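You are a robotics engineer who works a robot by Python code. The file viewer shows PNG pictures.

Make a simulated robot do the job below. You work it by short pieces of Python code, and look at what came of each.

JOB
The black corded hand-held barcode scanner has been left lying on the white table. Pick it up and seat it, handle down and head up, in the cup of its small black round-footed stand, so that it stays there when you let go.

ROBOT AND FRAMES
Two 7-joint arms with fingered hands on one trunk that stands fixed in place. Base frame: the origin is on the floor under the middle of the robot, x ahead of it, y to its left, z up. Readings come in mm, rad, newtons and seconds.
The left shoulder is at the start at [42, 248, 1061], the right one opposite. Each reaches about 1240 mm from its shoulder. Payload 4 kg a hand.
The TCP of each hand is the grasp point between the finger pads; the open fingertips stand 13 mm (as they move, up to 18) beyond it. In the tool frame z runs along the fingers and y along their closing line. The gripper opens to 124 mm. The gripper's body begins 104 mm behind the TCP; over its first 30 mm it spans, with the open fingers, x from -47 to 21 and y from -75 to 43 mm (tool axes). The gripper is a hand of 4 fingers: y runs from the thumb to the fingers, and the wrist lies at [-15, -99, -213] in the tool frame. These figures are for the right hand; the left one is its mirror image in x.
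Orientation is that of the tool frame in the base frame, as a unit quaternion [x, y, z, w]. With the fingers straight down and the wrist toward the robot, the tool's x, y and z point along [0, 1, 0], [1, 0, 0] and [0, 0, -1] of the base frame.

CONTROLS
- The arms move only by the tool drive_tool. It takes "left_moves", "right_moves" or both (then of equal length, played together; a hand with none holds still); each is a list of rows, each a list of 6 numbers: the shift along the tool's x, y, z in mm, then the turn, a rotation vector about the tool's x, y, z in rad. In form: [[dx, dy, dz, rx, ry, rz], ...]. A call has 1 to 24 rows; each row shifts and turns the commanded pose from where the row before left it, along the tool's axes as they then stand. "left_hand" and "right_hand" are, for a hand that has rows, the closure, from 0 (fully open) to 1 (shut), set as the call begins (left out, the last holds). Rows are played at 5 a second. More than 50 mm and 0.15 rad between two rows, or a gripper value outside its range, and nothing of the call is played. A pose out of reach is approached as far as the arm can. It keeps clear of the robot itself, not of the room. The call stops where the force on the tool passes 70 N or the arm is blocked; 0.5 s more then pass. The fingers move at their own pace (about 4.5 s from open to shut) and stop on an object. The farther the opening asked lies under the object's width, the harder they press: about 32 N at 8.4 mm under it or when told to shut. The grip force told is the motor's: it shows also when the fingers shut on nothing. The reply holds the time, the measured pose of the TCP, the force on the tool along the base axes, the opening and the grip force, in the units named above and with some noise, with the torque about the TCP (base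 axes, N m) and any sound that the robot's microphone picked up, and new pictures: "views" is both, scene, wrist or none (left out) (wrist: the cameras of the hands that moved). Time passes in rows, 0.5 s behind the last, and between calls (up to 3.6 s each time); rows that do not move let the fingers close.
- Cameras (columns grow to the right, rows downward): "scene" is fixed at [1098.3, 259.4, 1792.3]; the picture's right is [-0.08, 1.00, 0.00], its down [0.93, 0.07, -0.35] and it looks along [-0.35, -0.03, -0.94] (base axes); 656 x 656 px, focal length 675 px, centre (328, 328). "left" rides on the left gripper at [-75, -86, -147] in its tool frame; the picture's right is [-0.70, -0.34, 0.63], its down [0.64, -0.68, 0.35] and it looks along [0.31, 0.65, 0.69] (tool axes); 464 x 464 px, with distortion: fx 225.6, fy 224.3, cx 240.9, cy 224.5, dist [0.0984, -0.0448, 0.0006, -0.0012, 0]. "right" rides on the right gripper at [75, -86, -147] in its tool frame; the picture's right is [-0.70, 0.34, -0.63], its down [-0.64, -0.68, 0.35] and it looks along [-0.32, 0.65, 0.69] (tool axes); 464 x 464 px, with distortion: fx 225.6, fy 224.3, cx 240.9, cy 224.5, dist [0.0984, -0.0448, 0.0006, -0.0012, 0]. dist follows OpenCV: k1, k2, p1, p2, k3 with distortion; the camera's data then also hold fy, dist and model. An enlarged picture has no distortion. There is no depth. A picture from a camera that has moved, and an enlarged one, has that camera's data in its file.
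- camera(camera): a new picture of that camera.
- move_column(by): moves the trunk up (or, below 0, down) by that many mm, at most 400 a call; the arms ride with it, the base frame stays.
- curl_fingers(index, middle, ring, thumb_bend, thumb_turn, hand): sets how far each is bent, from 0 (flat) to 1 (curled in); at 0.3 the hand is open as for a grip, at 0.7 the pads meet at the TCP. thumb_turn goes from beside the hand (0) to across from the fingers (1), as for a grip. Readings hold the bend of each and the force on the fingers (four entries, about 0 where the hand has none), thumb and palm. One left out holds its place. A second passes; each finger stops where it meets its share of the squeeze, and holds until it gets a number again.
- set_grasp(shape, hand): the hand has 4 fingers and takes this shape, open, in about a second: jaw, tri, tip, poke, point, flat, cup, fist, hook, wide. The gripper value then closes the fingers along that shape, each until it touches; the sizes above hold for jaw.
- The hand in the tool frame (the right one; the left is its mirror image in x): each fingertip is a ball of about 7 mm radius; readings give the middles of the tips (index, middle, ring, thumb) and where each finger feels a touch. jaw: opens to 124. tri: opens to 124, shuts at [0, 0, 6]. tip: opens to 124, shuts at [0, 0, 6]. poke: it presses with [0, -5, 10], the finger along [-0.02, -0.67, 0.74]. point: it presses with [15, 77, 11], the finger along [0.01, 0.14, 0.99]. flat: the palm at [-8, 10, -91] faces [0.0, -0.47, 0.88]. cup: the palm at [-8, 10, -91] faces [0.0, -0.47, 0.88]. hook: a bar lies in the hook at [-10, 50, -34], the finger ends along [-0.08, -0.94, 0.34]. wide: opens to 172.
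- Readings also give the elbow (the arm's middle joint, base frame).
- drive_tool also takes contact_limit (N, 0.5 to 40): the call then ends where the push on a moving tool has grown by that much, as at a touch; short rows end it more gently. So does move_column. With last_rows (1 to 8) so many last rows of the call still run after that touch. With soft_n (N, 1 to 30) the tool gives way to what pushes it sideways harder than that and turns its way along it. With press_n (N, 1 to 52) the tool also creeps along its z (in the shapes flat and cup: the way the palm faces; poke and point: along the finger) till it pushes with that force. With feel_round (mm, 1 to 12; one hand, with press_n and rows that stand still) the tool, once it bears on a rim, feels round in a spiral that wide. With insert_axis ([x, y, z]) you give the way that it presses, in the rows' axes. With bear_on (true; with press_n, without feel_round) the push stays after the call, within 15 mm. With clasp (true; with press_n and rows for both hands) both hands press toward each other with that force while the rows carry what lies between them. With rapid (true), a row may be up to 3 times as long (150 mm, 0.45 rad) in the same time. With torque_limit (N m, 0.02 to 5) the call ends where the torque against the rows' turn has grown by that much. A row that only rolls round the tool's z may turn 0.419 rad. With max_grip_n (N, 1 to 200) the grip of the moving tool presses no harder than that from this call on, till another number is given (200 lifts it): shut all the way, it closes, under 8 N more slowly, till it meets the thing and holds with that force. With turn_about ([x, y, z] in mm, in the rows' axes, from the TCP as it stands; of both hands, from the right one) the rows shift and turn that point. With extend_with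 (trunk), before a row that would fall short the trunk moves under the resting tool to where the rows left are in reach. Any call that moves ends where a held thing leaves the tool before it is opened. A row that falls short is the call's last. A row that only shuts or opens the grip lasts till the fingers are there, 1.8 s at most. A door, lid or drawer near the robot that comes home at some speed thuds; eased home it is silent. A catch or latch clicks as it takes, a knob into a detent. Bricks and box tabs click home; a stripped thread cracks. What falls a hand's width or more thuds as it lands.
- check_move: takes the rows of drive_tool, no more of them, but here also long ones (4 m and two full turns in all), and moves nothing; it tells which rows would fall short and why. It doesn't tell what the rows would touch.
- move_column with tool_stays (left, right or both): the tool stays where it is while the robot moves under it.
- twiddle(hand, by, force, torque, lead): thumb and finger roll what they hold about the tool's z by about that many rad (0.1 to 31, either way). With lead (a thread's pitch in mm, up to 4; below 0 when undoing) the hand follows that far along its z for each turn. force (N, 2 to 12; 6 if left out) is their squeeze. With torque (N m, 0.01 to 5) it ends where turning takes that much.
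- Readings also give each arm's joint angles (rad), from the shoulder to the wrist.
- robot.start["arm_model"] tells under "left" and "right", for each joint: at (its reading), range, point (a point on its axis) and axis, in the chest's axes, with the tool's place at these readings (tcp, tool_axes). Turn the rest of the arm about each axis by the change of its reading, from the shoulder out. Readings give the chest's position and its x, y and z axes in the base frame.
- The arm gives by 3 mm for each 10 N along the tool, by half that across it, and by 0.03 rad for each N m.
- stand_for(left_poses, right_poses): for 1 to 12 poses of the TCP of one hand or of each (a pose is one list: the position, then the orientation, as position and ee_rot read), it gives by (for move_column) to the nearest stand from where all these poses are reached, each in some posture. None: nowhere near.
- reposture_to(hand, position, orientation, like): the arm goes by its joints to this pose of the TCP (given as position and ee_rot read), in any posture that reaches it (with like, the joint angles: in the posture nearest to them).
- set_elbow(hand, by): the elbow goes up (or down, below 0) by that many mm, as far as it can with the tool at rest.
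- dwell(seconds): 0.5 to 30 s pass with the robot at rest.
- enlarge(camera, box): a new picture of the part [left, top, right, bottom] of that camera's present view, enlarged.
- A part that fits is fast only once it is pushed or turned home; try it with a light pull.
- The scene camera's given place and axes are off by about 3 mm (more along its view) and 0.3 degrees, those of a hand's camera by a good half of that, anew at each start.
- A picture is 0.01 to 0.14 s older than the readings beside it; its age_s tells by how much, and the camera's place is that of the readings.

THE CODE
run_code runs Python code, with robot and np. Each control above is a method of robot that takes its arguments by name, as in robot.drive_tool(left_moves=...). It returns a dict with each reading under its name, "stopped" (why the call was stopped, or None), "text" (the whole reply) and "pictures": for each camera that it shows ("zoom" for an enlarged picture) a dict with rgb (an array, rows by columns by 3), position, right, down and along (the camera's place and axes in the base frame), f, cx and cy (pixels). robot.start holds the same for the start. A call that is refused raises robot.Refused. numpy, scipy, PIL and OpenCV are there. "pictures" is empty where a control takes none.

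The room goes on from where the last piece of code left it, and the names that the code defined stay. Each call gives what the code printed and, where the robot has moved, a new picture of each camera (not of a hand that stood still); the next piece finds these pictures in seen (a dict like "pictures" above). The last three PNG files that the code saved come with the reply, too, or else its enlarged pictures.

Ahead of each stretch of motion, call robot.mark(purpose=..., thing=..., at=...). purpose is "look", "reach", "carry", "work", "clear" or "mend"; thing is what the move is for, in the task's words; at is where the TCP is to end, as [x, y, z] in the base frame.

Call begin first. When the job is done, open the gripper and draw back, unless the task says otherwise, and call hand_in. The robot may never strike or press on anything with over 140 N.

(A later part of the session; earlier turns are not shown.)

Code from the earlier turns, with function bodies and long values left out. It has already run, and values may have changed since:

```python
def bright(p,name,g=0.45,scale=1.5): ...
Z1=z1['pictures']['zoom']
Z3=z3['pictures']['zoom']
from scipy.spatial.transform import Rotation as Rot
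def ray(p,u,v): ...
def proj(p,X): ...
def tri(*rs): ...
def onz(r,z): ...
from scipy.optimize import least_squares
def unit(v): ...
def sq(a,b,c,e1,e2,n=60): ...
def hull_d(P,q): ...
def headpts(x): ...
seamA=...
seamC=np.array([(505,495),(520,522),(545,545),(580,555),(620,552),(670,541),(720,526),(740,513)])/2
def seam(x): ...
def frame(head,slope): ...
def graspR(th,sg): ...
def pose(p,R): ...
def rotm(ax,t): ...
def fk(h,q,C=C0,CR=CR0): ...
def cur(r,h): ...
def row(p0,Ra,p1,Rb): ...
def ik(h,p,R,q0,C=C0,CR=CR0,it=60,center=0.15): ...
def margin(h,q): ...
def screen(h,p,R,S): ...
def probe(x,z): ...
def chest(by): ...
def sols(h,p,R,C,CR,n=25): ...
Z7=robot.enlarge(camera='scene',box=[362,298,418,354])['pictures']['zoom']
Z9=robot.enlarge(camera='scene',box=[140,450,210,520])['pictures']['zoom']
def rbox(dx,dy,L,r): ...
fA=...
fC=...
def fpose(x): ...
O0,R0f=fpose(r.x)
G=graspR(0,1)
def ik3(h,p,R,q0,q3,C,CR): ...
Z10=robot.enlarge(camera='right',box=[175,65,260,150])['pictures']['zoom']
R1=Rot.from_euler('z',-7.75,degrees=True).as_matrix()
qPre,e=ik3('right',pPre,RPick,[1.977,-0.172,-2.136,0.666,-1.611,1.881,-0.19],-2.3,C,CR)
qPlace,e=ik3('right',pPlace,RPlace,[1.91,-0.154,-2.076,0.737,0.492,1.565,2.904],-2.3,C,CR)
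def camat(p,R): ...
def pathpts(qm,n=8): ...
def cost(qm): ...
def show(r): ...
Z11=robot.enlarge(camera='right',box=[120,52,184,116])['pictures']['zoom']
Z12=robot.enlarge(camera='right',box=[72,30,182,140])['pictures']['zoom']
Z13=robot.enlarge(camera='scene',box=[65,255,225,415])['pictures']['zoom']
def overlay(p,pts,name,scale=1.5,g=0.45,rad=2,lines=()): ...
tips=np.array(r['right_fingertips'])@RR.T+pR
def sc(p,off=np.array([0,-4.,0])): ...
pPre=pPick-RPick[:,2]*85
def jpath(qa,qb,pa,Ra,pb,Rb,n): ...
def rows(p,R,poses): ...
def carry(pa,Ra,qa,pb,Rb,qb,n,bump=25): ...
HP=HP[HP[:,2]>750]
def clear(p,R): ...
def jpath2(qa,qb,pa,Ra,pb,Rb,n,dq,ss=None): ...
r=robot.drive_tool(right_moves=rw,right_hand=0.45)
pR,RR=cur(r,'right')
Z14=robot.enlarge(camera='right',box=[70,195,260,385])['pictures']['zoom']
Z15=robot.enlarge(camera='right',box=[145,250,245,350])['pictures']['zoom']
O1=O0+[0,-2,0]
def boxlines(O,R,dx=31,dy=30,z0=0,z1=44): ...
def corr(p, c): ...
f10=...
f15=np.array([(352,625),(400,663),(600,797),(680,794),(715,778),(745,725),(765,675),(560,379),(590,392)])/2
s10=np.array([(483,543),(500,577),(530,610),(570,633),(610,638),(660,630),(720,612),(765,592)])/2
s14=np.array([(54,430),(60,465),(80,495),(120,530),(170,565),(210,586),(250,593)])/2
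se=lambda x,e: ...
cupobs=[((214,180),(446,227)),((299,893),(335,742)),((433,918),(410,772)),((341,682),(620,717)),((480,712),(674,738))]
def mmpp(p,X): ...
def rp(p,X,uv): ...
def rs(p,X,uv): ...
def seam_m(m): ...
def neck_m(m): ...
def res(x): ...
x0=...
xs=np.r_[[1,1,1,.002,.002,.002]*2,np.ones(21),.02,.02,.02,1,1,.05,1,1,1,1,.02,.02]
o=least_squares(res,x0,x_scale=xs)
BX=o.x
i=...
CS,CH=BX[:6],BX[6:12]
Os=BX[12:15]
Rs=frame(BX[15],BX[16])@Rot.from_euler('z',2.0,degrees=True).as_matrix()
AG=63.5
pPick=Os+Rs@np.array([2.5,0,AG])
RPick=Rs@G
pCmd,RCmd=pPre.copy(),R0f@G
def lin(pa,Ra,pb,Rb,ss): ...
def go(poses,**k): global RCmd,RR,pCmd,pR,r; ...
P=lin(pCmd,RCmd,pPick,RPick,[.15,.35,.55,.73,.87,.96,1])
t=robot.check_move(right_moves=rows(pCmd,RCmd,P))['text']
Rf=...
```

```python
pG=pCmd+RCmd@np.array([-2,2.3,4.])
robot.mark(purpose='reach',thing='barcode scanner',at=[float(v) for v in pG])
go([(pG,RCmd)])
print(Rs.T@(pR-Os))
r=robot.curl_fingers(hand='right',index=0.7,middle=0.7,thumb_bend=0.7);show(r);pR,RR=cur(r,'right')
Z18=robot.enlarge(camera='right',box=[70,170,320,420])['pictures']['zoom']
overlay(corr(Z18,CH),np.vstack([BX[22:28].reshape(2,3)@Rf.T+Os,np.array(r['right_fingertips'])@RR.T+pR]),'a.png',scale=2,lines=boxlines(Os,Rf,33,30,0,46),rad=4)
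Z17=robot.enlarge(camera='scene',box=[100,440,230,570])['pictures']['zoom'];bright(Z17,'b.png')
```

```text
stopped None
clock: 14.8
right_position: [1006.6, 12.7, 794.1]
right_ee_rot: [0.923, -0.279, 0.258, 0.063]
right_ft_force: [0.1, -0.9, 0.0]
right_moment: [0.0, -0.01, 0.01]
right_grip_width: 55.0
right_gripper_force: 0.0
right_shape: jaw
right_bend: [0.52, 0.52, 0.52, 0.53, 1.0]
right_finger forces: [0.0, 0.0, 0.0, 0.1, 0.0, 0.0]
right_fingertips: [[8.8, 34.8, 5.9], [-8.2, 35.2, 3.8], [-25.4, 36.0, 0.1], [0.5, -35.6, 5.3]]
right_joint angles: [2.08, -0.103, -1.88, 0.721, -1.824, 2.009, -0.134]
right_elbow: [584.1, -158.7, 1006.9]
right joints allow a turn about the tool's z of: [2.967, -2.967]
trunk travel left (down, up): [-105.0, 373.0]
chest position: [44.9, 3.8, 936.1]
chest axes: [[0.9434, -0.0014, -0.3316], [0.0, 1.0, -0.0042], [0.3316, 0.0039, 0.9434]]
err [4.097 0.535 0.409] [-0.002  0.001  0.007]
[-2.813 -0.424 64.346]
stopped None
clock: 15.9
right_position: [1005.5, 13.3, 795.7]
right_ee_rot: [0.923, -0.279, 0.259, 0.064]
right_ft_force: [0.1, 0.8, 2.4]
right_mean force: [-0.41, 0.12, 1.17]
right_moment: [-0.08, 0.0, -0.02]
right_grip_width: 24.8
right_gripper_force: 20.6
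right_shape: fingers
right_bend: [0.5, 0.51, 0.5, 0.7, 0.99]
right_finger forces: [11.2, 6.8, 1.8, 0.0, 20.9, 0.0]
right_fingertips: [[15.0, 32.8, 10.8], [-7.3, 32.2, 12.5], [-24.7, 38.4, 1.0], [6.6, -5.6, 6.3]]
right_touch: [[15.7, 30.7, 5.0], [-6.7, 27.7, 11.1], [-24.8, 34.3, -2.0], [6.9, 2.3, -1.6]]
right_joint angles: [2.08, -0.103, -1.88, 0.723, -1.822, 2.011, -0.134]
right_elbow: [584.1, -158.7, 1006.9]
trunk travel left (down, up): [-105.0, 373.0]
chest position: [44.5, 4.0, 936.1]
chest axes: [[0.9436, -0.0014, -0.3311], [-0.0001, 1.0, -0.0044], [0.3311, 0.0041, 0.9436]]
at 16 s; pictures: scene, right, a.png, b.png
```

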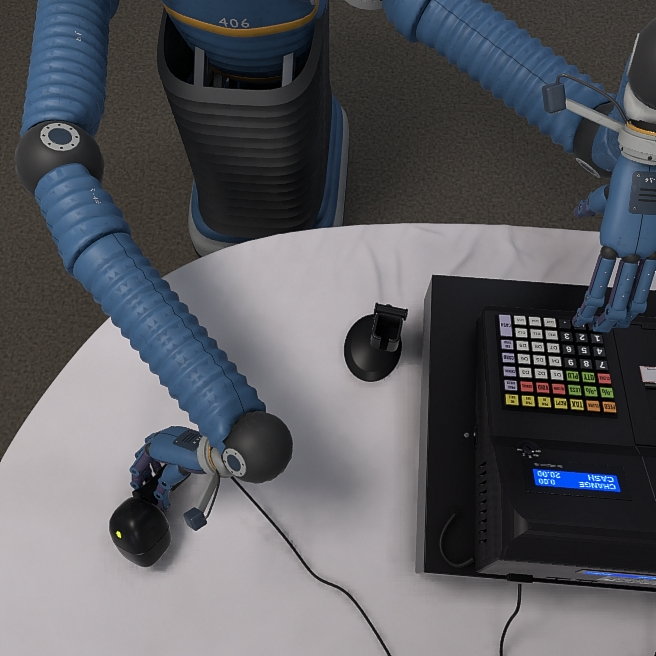

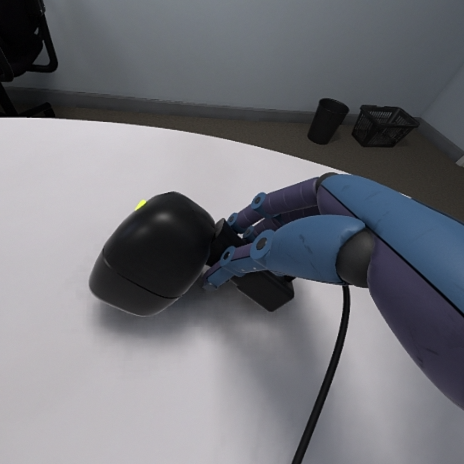

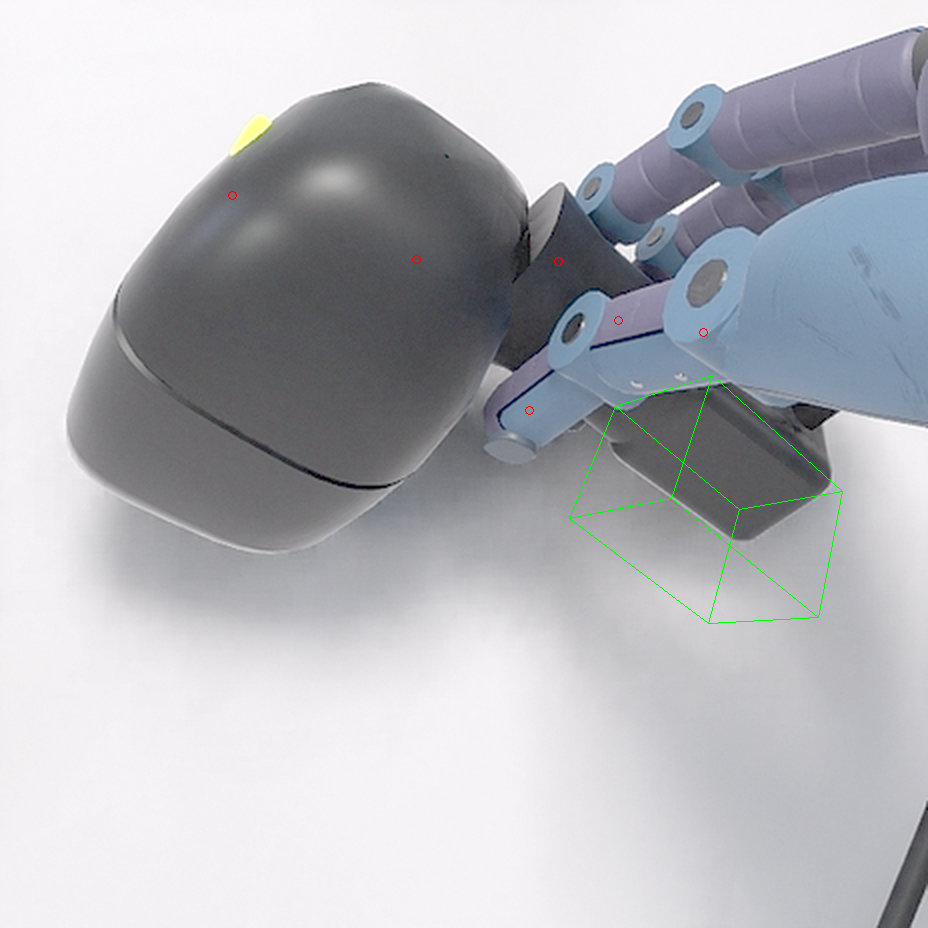

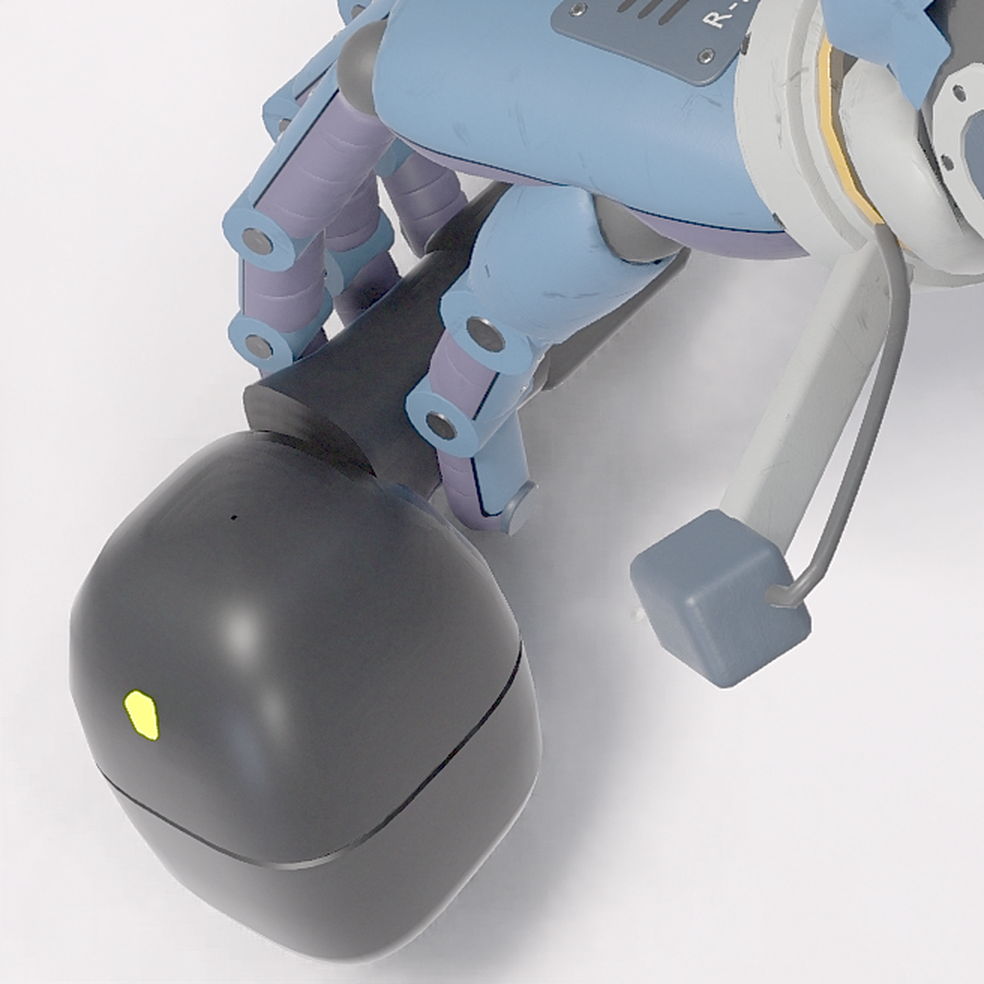

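```python
POLE,LED=BX[22:25],BX[25:28];FOOT=rbox(*BX[18:22]);SEAM=seam_m(BX[30:39])
def fitpose(obs,O,R):
    def res(x):
        Rn=Rot.from_rotvec(x[3:]).as_matrix()@R;W=lambda P:np.atleast_2d(P)@Rn.T+O+x[:3];o=[]
        for cam,mod,uv,w in obs:
            o.append(w*(rp if np.ndim(mod)==1 else rs)(cam,W(mod),uv))
        return np.concatenate(o)
    o=least_squares(res,np.zeros(6),x_scale=[1,1,1,.01,.01,.01])
    print('fit',o.fun.round(1));return O+o.x[:3],Rot.from_rotvec(o.x[3:]).as_matrix()@R
a_=lambda *v:np.array(v)/1.5;c_=lambda *v:np.array(v)/2
h,s=corr(Z18,CH),corr(Z17,CS)
O2,R2=fitpose([(h,POLE,c_(446,156),1),(h,LED,c_(251,135),1),(h,SEAM,c_((116,320),(128,350),(165,386),(230,426),(300,468),(350,486),(400,483)),1),
  (h,FOOT,c_((615,452),(670,493),(735,539),(790,517),(828,487),(831,460)),1),(s,POLE,a_(234,517),1),(s,LED,a_(142,715),1),(s,SEAM,a_((105,775),(170,822),(240,857),(290,866),(350,848),(420,790),(490,713),(520,660)),1)],Os,Rf)
print(RR.T@(O2-pR),np.degrees(Rot.from_matrix(R2.T@RR@G.T).as_rotvec()))
print('touch in scanner frame',(np.array(r['right_touch'])@RR.T+pR-O2)@R2)
rc=robot.camera(camera='right');show(rc)
Z19=robot.enlarge(camera='right',box=[70,170,320,420])['pictures']['zoom']
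overlay(corr(Z19,CH),BX[22:28].reshape(2,3)@R2.T+O2,'a.png',scale=2,lines=boxlines(O2,R2,33,30,0,46),rad=4)
```

```text
fit [ 0.8  0.2  0.5 -0.7  0.8  1.5  1.1  0.3  0.6  0.3 -0.2  0.2 -0.3 -0.2  0.5 -0.3 -0.7  0.7  1.4  1.3  0.8 -0.2 -1.8 -1.2 -0.3 -0.1 -0.7 -1.1 -1.1]
[-58.58   17.596  -4.293] [ -0.788   2.762 -25.35 ]
touch in scanner frame [[  0.902  16.031  74.282]
 [ -6.999  15.869  52.247]
 [  6.749  16.172  33.441]
 [ -5.723 -12.484  65.881]]
stopped None
taken
at 16 s; pictures: a.png
```

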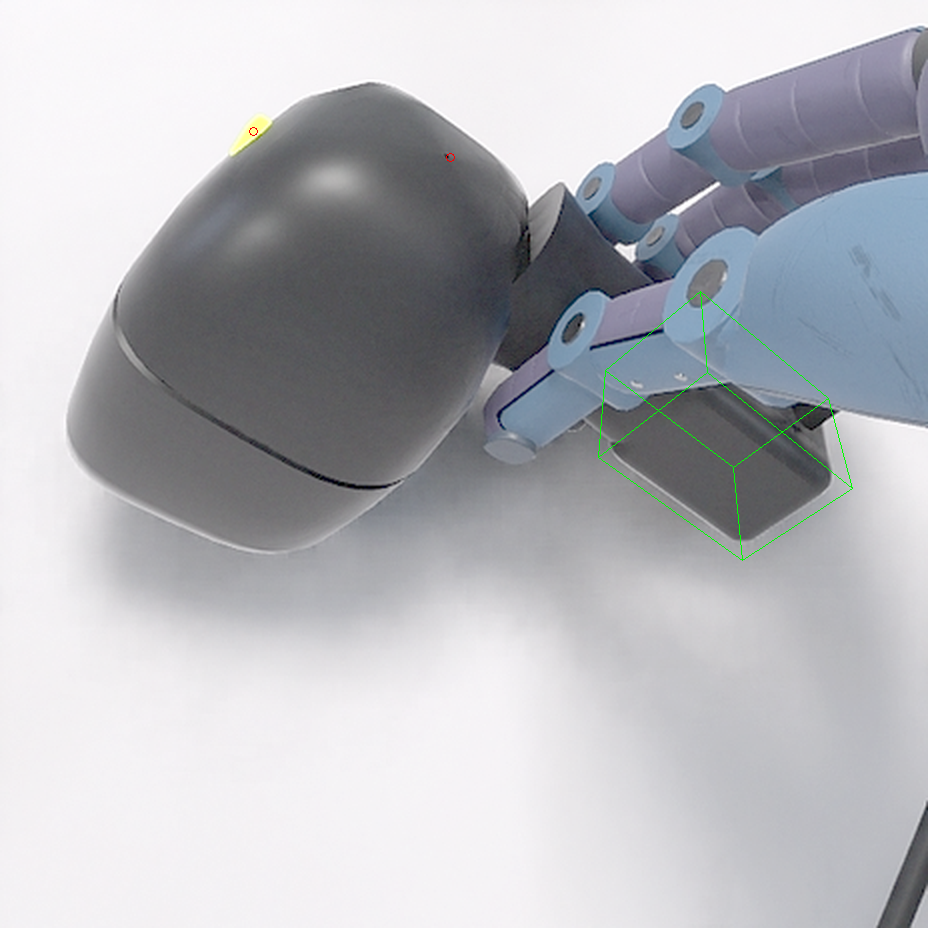

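```python
Gh=R2.T@RR;Oh=RR.T@(O2-pR)      # tool axes in scanner frame; foot end in tool frame
SP=np.vstack([(HP+[0,-2,0]-Os)@Rf,FOOT[::40],[[34,0,12]]]);SPt=SP@Gh+Oh
def toolfor(O,R): Rt=R@Gh;return np.array(O)-Rt@Oh,Rt
C=np.array(r['chest position']);CR=np.array(r['chest axes']).T
qn=np.array(r['right_joint angles']);dfk=pR-fk('right',qn,C,CR)[0]
cupc=np.array([741.5,317,864.])
pAbove,RPlace=toolfor(cupc+[0,-3,28],R1)
qAb,e=ik3('right',pAbove-dfk,RPlace,qPlace,-2.3,C,CR);print(pAbove,qAb)
pLift=pCmd+[-12,5,55];qLift,e=ik3('right',pLift-dfk,RCmd,qPre,-2.3,C,CR)
for dq in ([0.17,0,0,0,0,0,0],[0.26,0.12,0,.2,0,-.3,0],[0.3,0.15,0,.25,0,-.25,0]):
    B=jpath2(qLift,qAb,pLift,RCmd,pAbove,RPlace,20,dq)
    rw=rows(pCmd,RCmd,[(pLift,RCmd)]+B+[toolfor(cupc-[0,0,42],R1)])
    t=robot.check_move(right_moves=rw)['text']
    print(dq,t.split('\n')[0],np.linalg.norm(np.array(rw)[:,3:],axis=1).max());print([tuple(int(v) for v in clear(*b)) for b in B]);print([b[0].round().tolist() for b in B[1::2]])
```

```text
[731.211 301.376 951.114] [ 2.349  0.024 -2.3    1.281  1.006  1.083  2.644]
[0.17, 0, 0, 0, 0, 0, 0] every row is in reach 0.2573171652677546
[(49, 249), (53, 248), (55, 242), (57, 221), (58, 197), (57, 174), (55, 144), (52, 115), (50, 90), (49, 72), (52, 62), (58, 45), (70, 34), (88, 24), (110, 17), (123, 16), (125, 17), (128, 19), (132, 23), (136, 27)]
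[[971.0, 43.0, 859.0], [943.0, 70.0, 870.0], [909.0, 98.0, 879.0], [868.0, 128.0, 884.0], [824.0, 160.0, 887.0], [780.0, 194.0, 892.0], [742.0, 228.0, 902.0], [718.0, 259.0, 918.0], [713.0, 284.0, 937.0], [731.0, 301.0, 951.0]]
[0.26, 0.12, 0, 0.2, 0, -0.3, 0] every row is in reach 0.25241647237706183
[(51, 254), (57, 257), (62, 254), (67, 235), (70, 213), (72, 191), (70, 161), (66, 136), (63, 115), (61, 101), (61, 93), (65, 76), (75, 61), (90, 52), (111, 40), (130, 27), (128, 20), (129, 20), (132, 23), (136, 27)]
[[980.0, 38.0, 863.0], [956.0, 61.0, 880.0], [922.0, 86.0, 895.0], [880.0, 112.0, 903.0], [835.0, 141.0, 907.0], [790.0, 174.0, 909.0], [751.0, 209.0, 913.0], [724.0, 245.0, 923.0], [717.0, 277.0, 938.0], [731.0, 301.0, 951.0]]
[0.3, 0.15, 0, 0.25, 0, -0.25, 0] every row is in reach 0.25305019856753935
[(55, 256), (64, 260), (72, 258), (79, 240), (84, 219), (87, 199), (87, 178), (84, 155), (81, 136), (79, 123), (79, 111), (83, 96), (92, 83), (107, 71), (127, 56), (142, 42), (138, 32), (136, 28), (136, 27), (136, 27)]
[[976.0, 31.0, 870.0], [946.0, 48.0, 892.0], [906.0, 68.0, 910.0], [860.0, 92.0, 920.0], [812.0, 120.0, 924.0], [767.0, 154.0, 925.0], [732.0, 193.0, 928.0], [711.0, 233.0, 935.0], [710.0, 270.0, 945.0], [731.0, 301.0, 951.0]]
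at 16 s; pictures: scene
```

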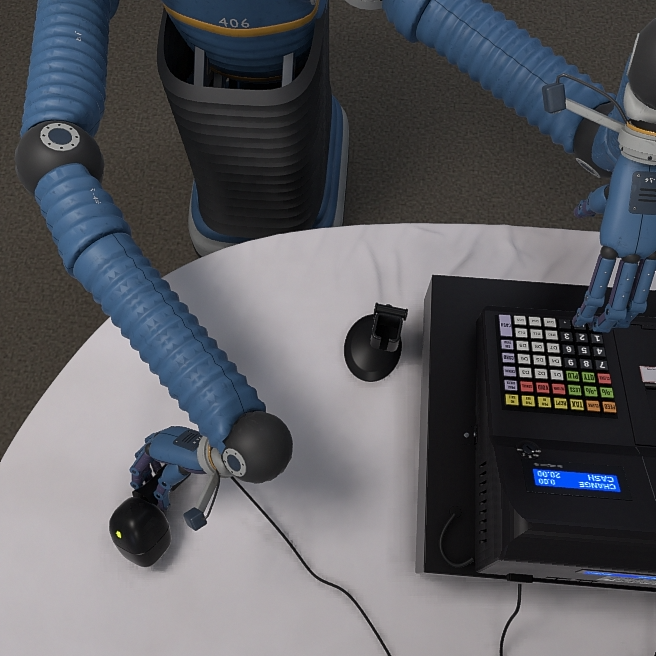

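```python
dq=[0.3,0.15,0,.25,0,-.25,0]
sf=np.linspace(0,1,201);Bf=jpath2(qLift,qAb,pLift,RCmd,pAbove,RPlace,0,dq,ss=sf)
cum=np.r_[0,np.cumsum([Rot.from_matrix(Bf[i][1].T@Bf[i+1][1]).magnitude() for i in range(200)])];print(cum[-1])
st1=np.cumsum([.07,.1]+[.12]*13+[.08,.04]);ss1=np.interp(st1,cum,sf)
P=lin(pCmd,RCmd,pLift,RCmd,[.12,.35,.67,1])+jpath2(qLift,qAb,pLift,RCmd,pAbove,RPlace,0,dq,ss=ss1)
RLift=RCmd.copy()
t=robot.check_move(right_moves=rows(pCmd,RCmd,P))['text'];print(t,P[-1][0])
if t.startswith('every'):
    robot.mark(purpose='carry',thing='barcode scanner',at=[float(v) for v in toolfor(cupc-[0,0,38],R1)[0]])
    go(P)
    Z19=robot.enlarge(camera='right',box=[70,170,320,420])['pictures']['zoom']
    O3,R3=pR+RR@Oh,RR@Gh.T
    overlay(corr(Z19,CH),BX[22:28].reshape(2,3)@R3.T+O3,'a.png',scale=2,lines=boxlines(O3,R3,33,30,0,46),rad=4)
```

```text
4.246766795322769
every row is in reach
right fingertips at the last pose, as now bent (base frame): [[785.0, 128.0, 904.0], [799.0, 144.0, 906.0], [801.0, 162.0, 919.0], [818.0, 110.0, 918.0]] [813.409 119.501 923.627]
stopped None
clock: 20.6
right_position: [815.2, 121.7, 922.3]
right_ee_rot: [-0.436, 0.889, -0.052, 0.129]
right_ft_force: [-0.5, 0.2, -2.3]
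right_moment: [0.01, -0.01, 0.0]
right_grip_width: 25.7
right_gripper_force: 14.8
right_shape: fingers
right_bend: [0.53, 0.53, 0.51, 0.68, 1.0]
right_finger forces: [8.0, 6.9, 0.6, 0.1, 15.0, 0.0]
right_fingertips: [[13.8, 27.2, 10.9], [-6.9, 27.3, 13.2], [-24.4, 37.3, -0.4], [3.8, -11.6, 7.4]]
right_touch: [[15.5, 23.4, 8.0], [-7.4, 24.7, 10.6], [-26.2, 31.1, -2.1], [5.0, -4.2, 0.6]]
right_joint angles: [2.162, 0.23, -1.51, 1.267, -0.958, 1.515, 1.689]
right_elbow: [571.2, -329.3, 1058.9]
right joints allow a turn about the tool's z of: [1.222, -4.887]
trunk travel left (down, up): [-105.0, 373.0]
chest position: [45.7, 3.4, 937.4]
chest axes: [[0.9441, -0.0011, -0.3296], [0.0, 1.0, -0.0033], [0.3296, 0.0031, 0.9441]]
err [ 1.791  2.199 -1.327] [-0.003  0.002  0.005]
at 21 s; pictures: scene, right, a.png
```

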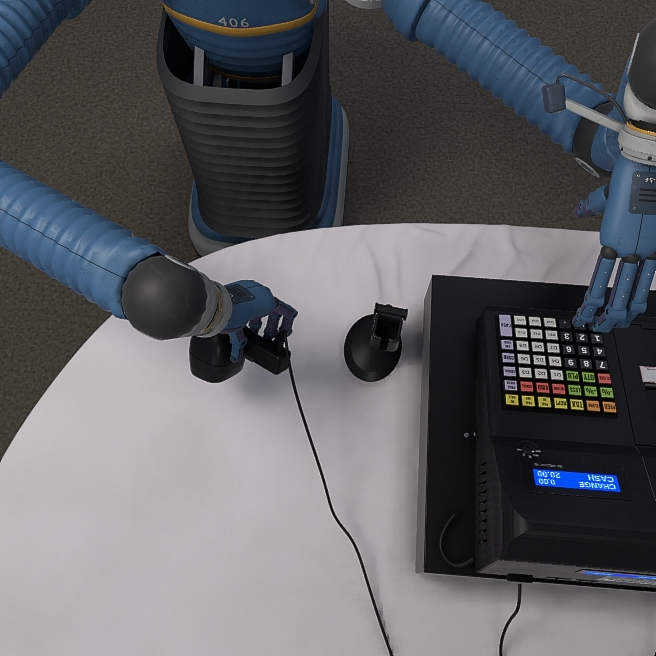

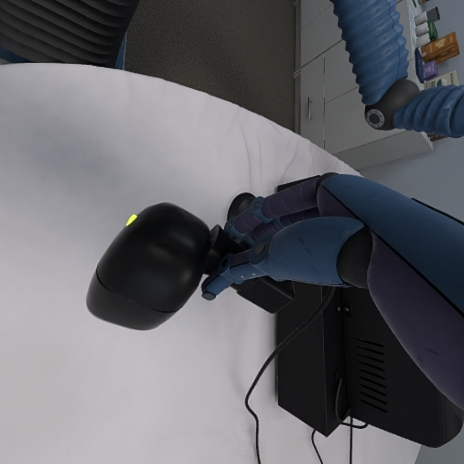

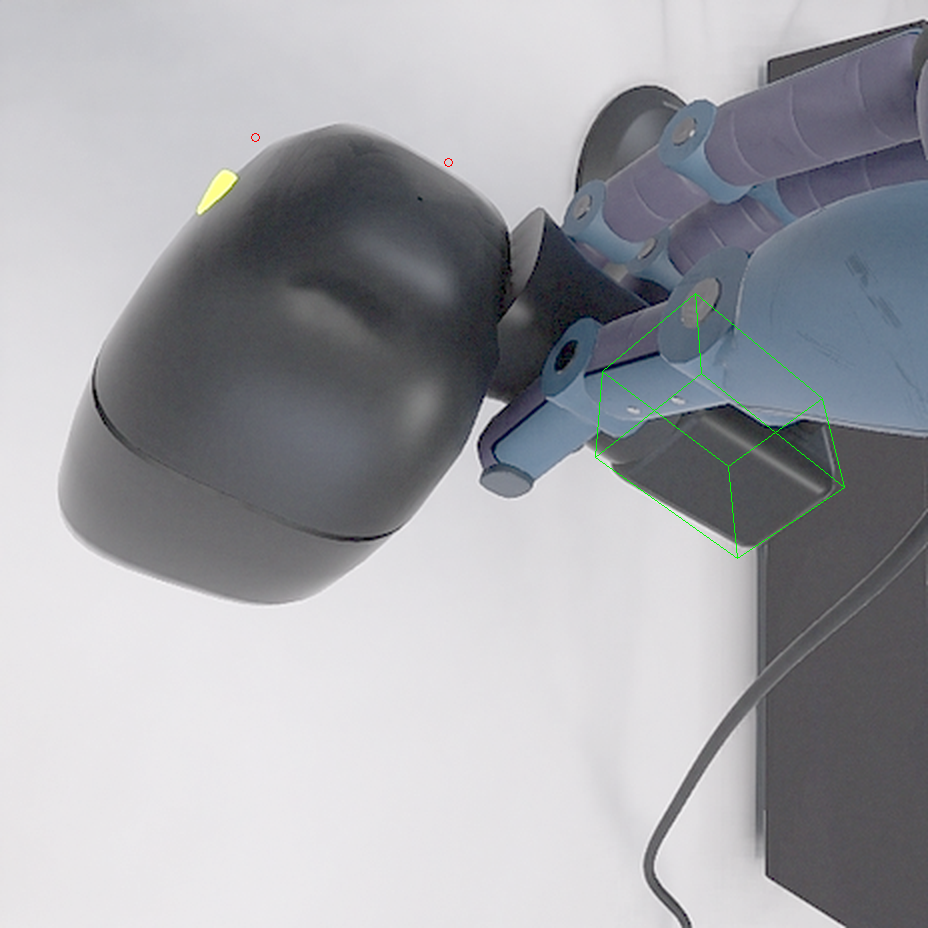

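```python
Z20=robot.enlarge(camera='scene',box=[182,285,302,405])['pictures']['zoom']
h=corr(Z19,CH)
O3,R3=fitpose([(h,POLE,c_(420,199),1),(h,LED,c_(218,190),1),(h,SEAM,c_((93,385),(102,415),(135,445),(210,487),(290,525),(345,540),(395,533)),1),
  (h,FOOT,c_((622,475),(680,511),(742,546),(795,523),(834,492),(835,465)),1)],O3,R3)
print(RR.T@(O3-pR),np.degrees(Rot.from_matrix(R3.T@RR@G.T).as_rotvec()))
print('touch in scanner frame',(np.array(r['right_touch'])@RR.T+pR-O3)@R3)
overlay(corr(Z20,CS),BX[22:28].reshape(2,3)@R3.T+O3,'a.png',lines=boxlines(O3,R3,33,30,0,46)+[SEAM@R3.T+O3],rad=4)
Gh=R3.T@RR;Oh=RR.T@(O3-pR);SPt=SP@Gh+Oh
C=np.array(r['chest position']);CR=np.array(r['chest axes']).T
qn=np.array(r['right_joint angles']);dfk=pR-fk('right',qn,C,CR)[0]
pAbove,RPlace=toolfor(cupc+[0,-3,28],R1)
for q3 in (-1.2,-1.5,-1.8,-2.0):
    qAb,e=ik3('right',pAbove-dfk,RPlace,qAb,q3,C,CR);print(pAbove,qAb,fk('right',qAb,C,CR)[2][[3,5]].round().tolist())
for dq in ([0.05,0,0,0,0,0,0],[0.09,0.04,0,.0,0,-.1,0],[0.1,0.06,0,.0,0,-.15,0]):
    B=jpath2(qn,qAb,pCmd,RCmd,pAbove,RPlace,20,dq)
    rw=rows(pCmd,RCmd,B+[toolfor(cupc-[0,0,42],R1)])
    t=robot.check_move(right_moves=rw)['text']
    print(dq,t.split('\n')[0],np.linalg.norm(np.array(rw)[:,3:],axis=1).sum());print([tuple(int(v) for v in clear(*b)) for b in B]);print([(b[0]+b[1]@Oh).round().tolist() for b in B[1::2]])
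```

```text
fit [ 0.1  0.1 -0.2 -0.2 -0.   0.7 -0.1 -0.5  0.   0.1  0.1 -0.5 -0.1 -0.2  0.4  0.1 -0.6]
[-58.017  15.753  -8.765] [ -4.734   5.719 -24.351]
touch in scanner frame [[ -3.712  18.245  73.469]
 [ -8.146  19.152  50.833]
 [  3.829  18.578  30.536]
 [ -9.437 -10.503  65.251]]
[732.843 307.877 951.821] [ 1.689  0.133 -1.2    1.259 -0.509  0.912  3.586] [[589.0, -282.0, 831.0], [853.0, 106.0, 939.0]]
[732.843 307.877 951.821] [ 1.872  0.173 -1.5    1.259 -0.089  0.852  3.338] [[596.0, -301.0, 916.0], [853.0, 106.0, 939.0]]
[732.843 307.877 951.821] [ 2.058  0.159 -1.8    1.259  0.338  0.877  3.079] [[592.0, -294.0, 1001.0], [853.0, 106.0, 939.0]]
[732.843 307.877 951.821] [ 2.178  0.118 -2.     1.259  0.609  0.939  2.926] [[583.0, -275.0, 1056.0], [853.0, 106.0, 939.0]]
[0.05, 0, 0, 0, 0, 0, 0] every row is in reach 2.4030252924747186
[(79, 116), (78, 105), (80, 95), (82, 88), (87, 82), (94, 76), (102, 69), (111, 64), (122, 60), (134, 56), (145, 52), (153, 49), (152, 46), (150, 44), (149, 42), (147, 39), (145, 36), (142, 33), (140, 31), (136, 27)]
[[812.0, 194.0, 936.0], [792.0, 211.0, 933.0], [773.0, 227.0, 930.0], [757.0, 242.0, 927.0], [744.0, 256.0, 924.0], [734.0, 269.0, 920.0], [729.0, 282.0, 915.0], [728.0, 293.0, 908.0], [732.0, 304.0, 901.0], [742.0, 314.0, 892.0]]
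[0.09, 0.04, 0, 0.0, 0, -0.1, 0] every row is in reach 2.462054580907668
[(84, 121), (88, 113), (94, 108), (100, 105), (109, 104), (118, 104), (128, 103), (138, 97), (149, 93), (161, 92), (171, 90), (181, 84), (182, 78), (177, 71), (171, 64), (165, 57), (158, 49), (151, 42), (144, 35), (136, 27)]
[[821.0, 190.0, 949.0], [810.0, 205.0, 958.0], [800.0, 218.0, 964.0], [790.0, 231.0, 966.0], [780.0, 244.0, 963.0], [770.0, 257.0, 954.0], [760.0, 271.0, 942.0], [752.0, 285.0, 926.0], [745.0, 300.0, 909.0], [742.0, 314.0, 892.0]]
[0.1, 0.06, 0, 0.0, 0, -0.15, 0] every row is in reach 2.5033977643591108
[(86, 123), (91, 117), (98, 114), (106, 113), (116, 114), (126, 112), (136, 105), (147, 100), (159, 97), (170, 95), (180, 97), (189, 99), (192, 90), (185, 81), (178, 72), (170, 63), (162, 53), (153, 44), (145, 36), (136, 27)]
[[825.0, 189.0, 953.0], [819.0, 201.0, 966.0], [813.0, 213.0, 976.0], [806.0, 224.0, 979.0], [798.0, 236.0, 976.0], [788.0, 250.0, 966.0], [776.0, 265.0, 951.0], [764.0, 281.0, 932.0], [751.0, 298.0, 912.0], [742.0, 314.0, 892.0]]
at 21 s; pictures: scene, a.png
```

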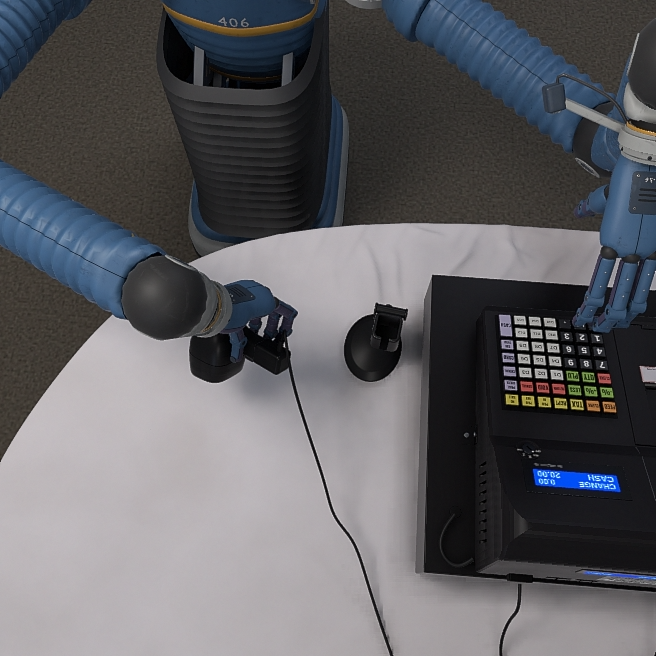

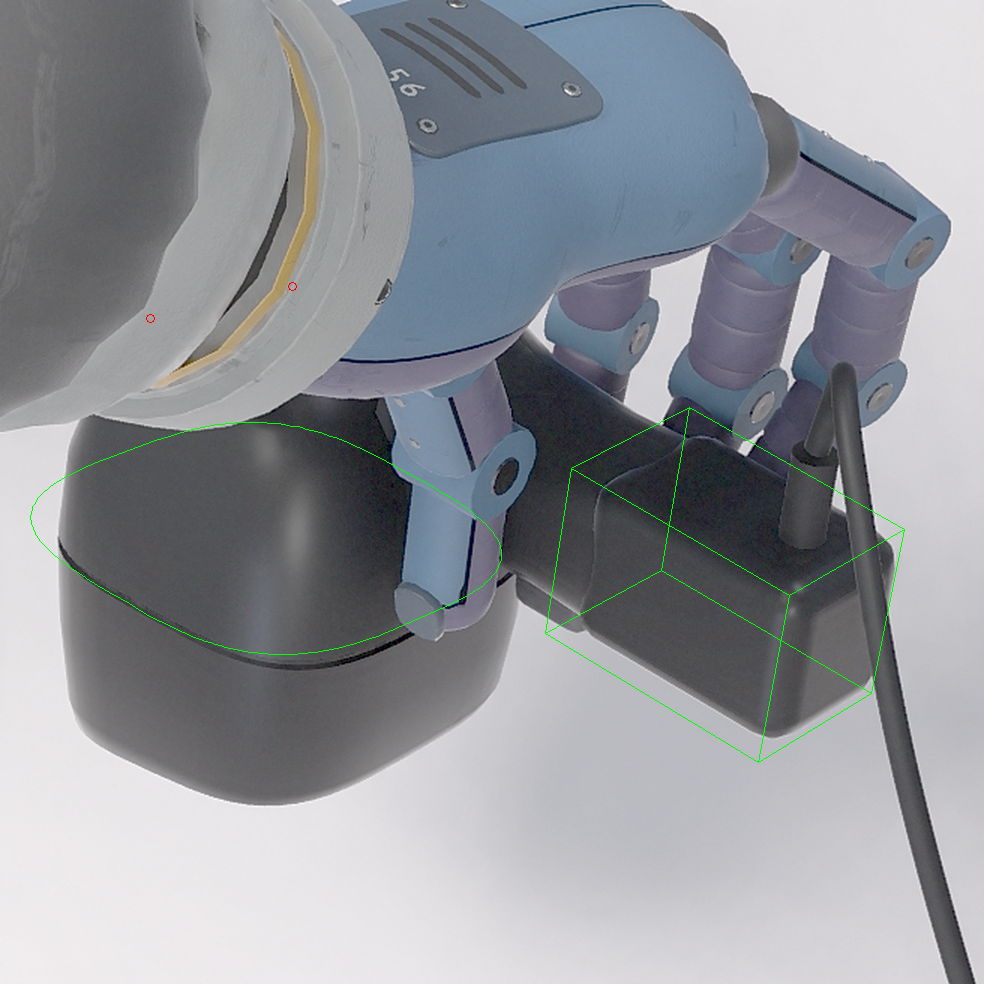

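```python
rHalf=r;O3h,R3h=O3.copy(),R3.copy()
dq=[0.06,0.01,0,0,0,-.03,0]
Bf=jpath2(qn,qAb,pCmd,RCmd,pAbove,RPlace,0,dq,ss=sf)
cum=np.r_[0,np.cumsum([Rot.from_matrix(Bf[i][1].T@Bf[i+1][1]).magnitude() for i in range(200)])]
st=np.cumsum([.5,.8]+[1]*17+[.8,.55,.25]);st*=cum[-1]/st[-1]
P=jpath2(qn,qAb,pCmd,RCmd,pAbove,RPlace,0,dq,ss=np.interp(st,cum,sf))
t=robot.check_move(right_moves=rows(pCmd,RCmd,P))['text'];print(t,min(clear(*b)[1] for b in P))
if t.startswith('every'):
    robot.mark(purpose='carry',thing='barcode scanner',at=[float(v) for v in toolfor(cupc-[0,0,38],R1)[0]])
    go(P)
    Z21=robot.enlarge(camera='right',box=[70,170,340,440])['pictures']['zoom']
    Z22=robot.enlarge(camera='right',box=[220,260,340,380])['pictures']['zoom']
    Z23=robot.enlarge(camera='scene',box=[335,285,445,395])['pictures']['zoom']
    O3,R3=pR+RR@Oh,RR@Gh.T
    overlay(corr(Z21,CH),BX[22:28].reshape(2,3)@R3.T+O3,'a.png',scale=2,lines=boxlines(O3,R3,33,30,0,46)+boxlines(cupc,R1,45,42,-42,0),rad=4)
    bright(Z22,'b.png',scale=2);bright(Z23,'c.png')
```

```text
every row is in reach
right fingertips at the last pose, as now bent (base frame): [[740.0, 336.0, 963.0], [736.0, 337.0, 942.0], [750.0, 337.0, 922.0], [722.0, 301.0, 956.0]] 27.99938047857415
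stopped None
clock: 25.6
right_position: [733.9, 306.9, 950.9]
right_ee_rot: [-0.221, -0.644, -0.168, 0.713]
right_ft_force: [0.1, -0.1, -1.3]
right_moment: [-0.05, -0.07, 0.02]
right_grip_width: 25.7
right_gripper_force: 15.6
right_shape: fingers
right_bend: [0.53, 0.53, 0.51, 0.68, 1.0]
right_finger forces: [7.5, 7.2, 1.0, 0.0, 16.2, 0.0]
right_fingertips: [[13.8, 27.2, 10.9], [-6.9, 27.3, 13.2], [-24.4, 37.3, -0.4], [3.8, -11.6, 7.4]]
right_touch: [[13.6, 24.2, 8.6], [-7.2, 23.9, 10.5], [-26.0, 32.6, -2.0], [5.6, -3.8, -0.3]]
right_joint angles: [2.107, 0.143, -1.876, 1.251, 0.438, 0.902, 3.012]
right_elbow: [585.8, -289.2, 1021.2]
right joints allow a turn about the tool's z of: [0.175, -2.094]
trunk travel left (down, up): [-105.0, 373.0]
chest position: [46.7, 4.2, 935.4]
chest axes: [[0.9435, -0.0012, -0.3315], [0.0, 1.0, -0.0037], [0.3315, 0.0035, 0.9435]]
err [ 1.057 -0.977 -0.921] [-0.002 -0.006  0.003]
at 26 s; pictures: scene, right, a.png, b.png, c.png
```

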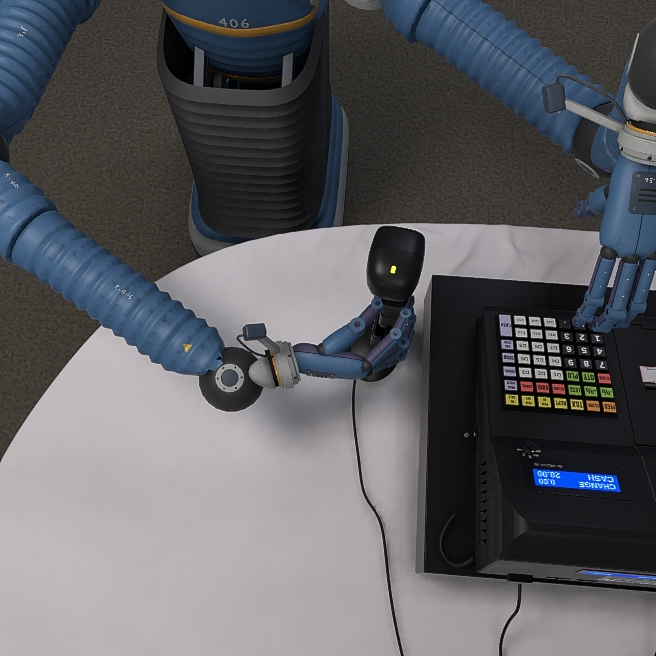

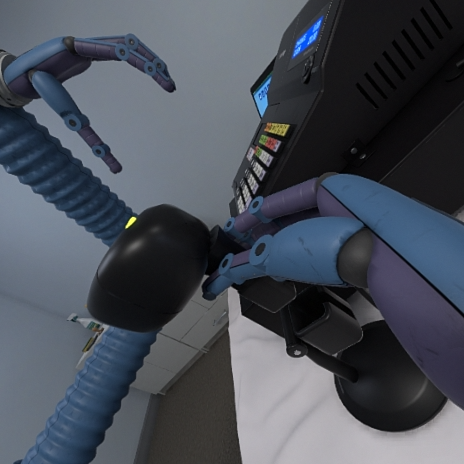

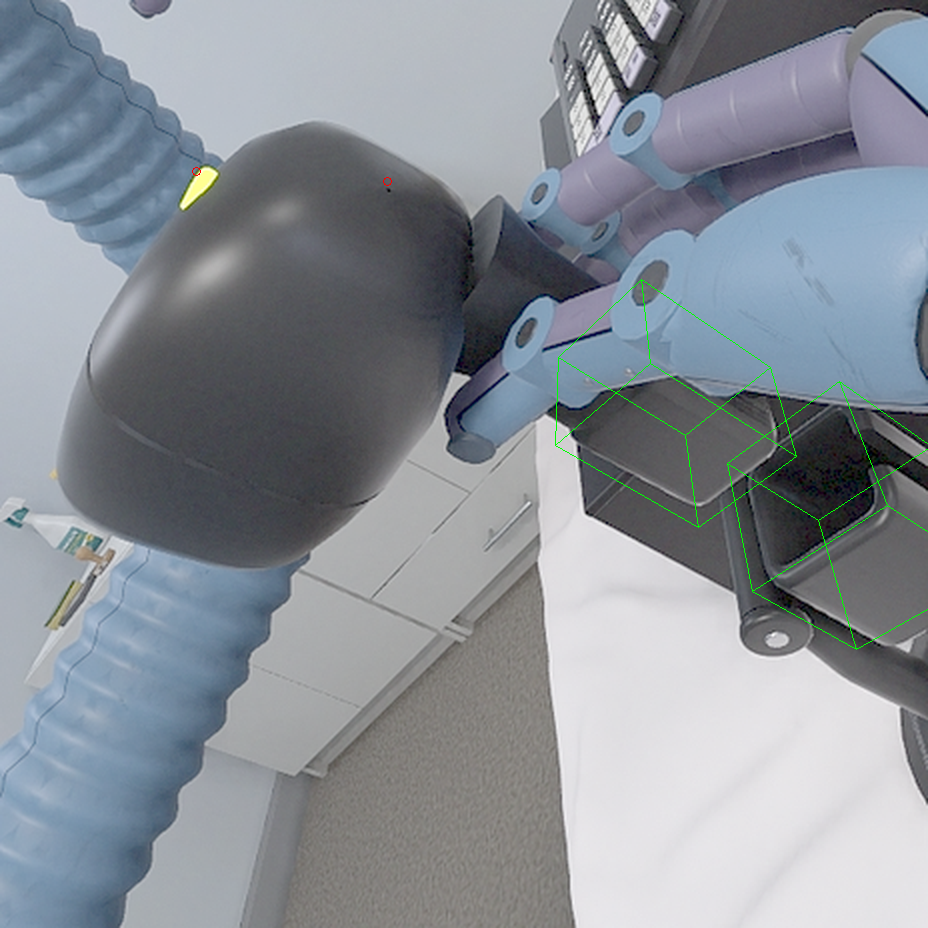

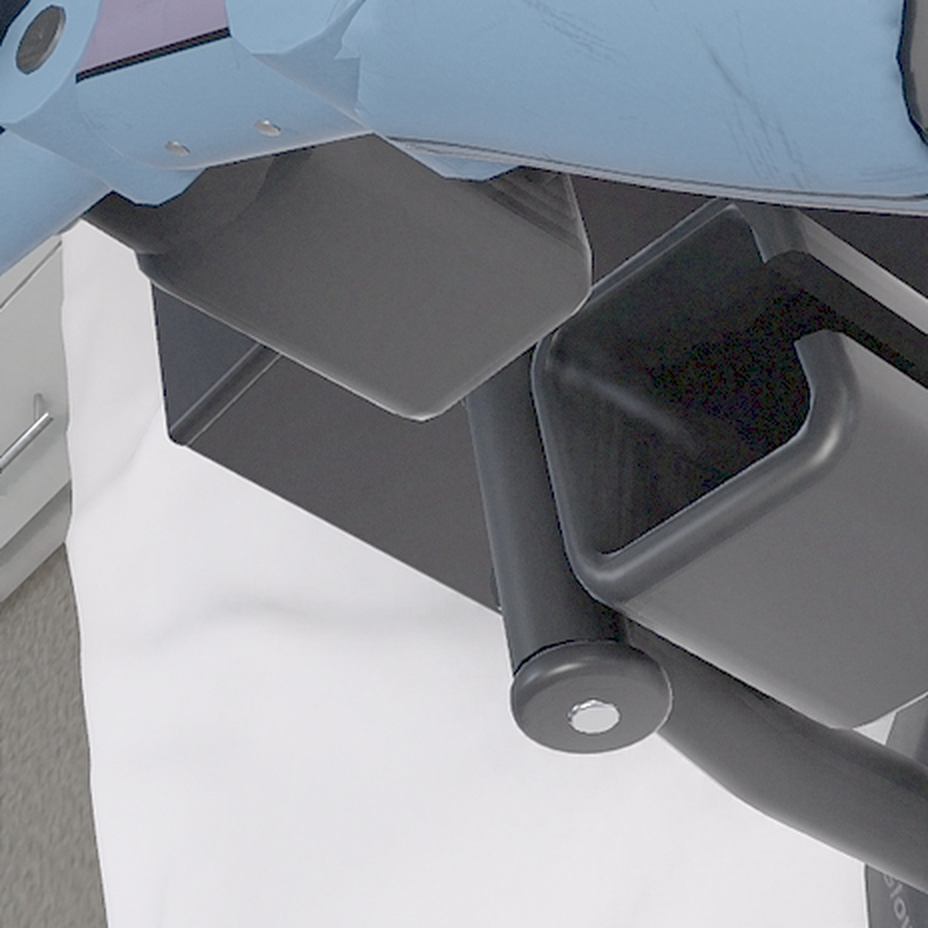

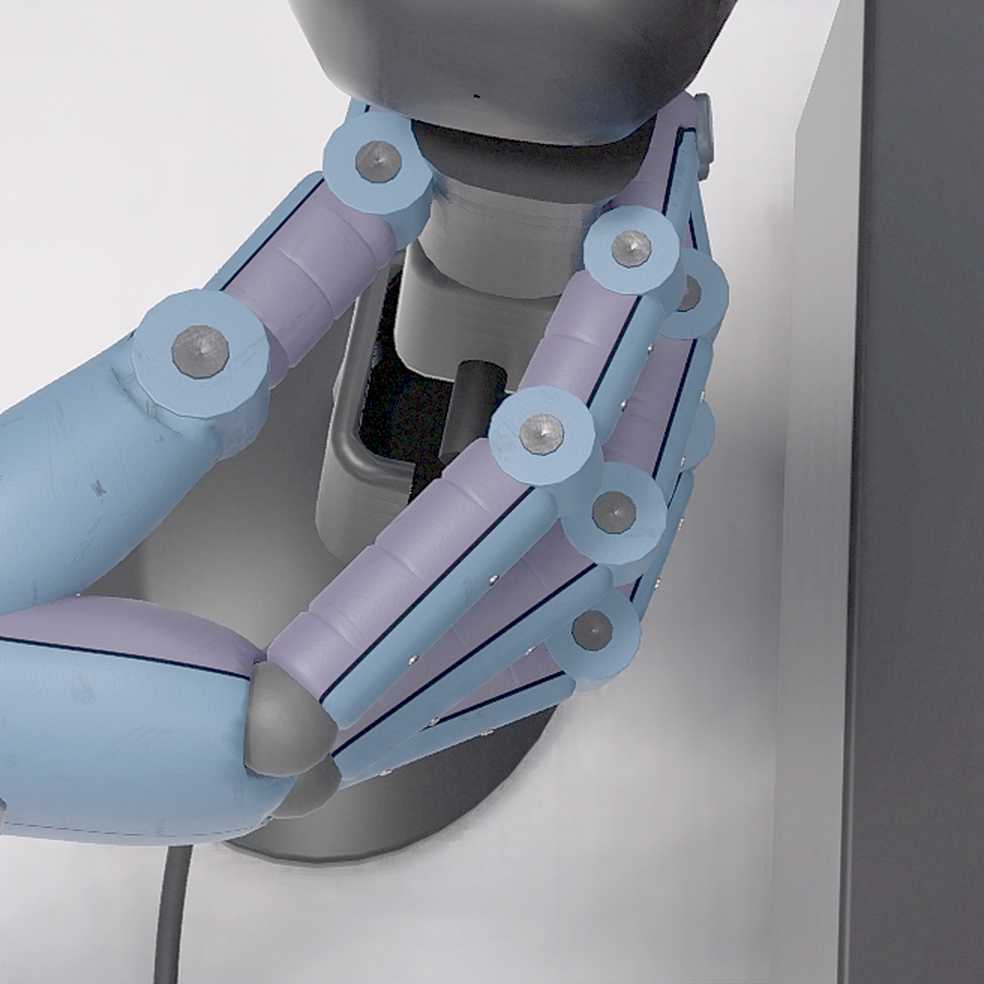

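```python
rAb=r
Z24=robot.enlarge(camera='scene',box=[346,220,446,320])['pictures']['zoom'];bright(Z24,'a.png')
Z25=robot.enlarge(camera='scene',box=[362,298,418,354])['pictures']['zoom'];bright(Z25,'b.png')
Z26=robot.enlarge(camera='right',box=[260,265,380,385])['pictures']['zoom'];bright(Z26,'c.png',scale=2)
```

```text
at 26 s; pictures: a.png, b.png, c.png
```

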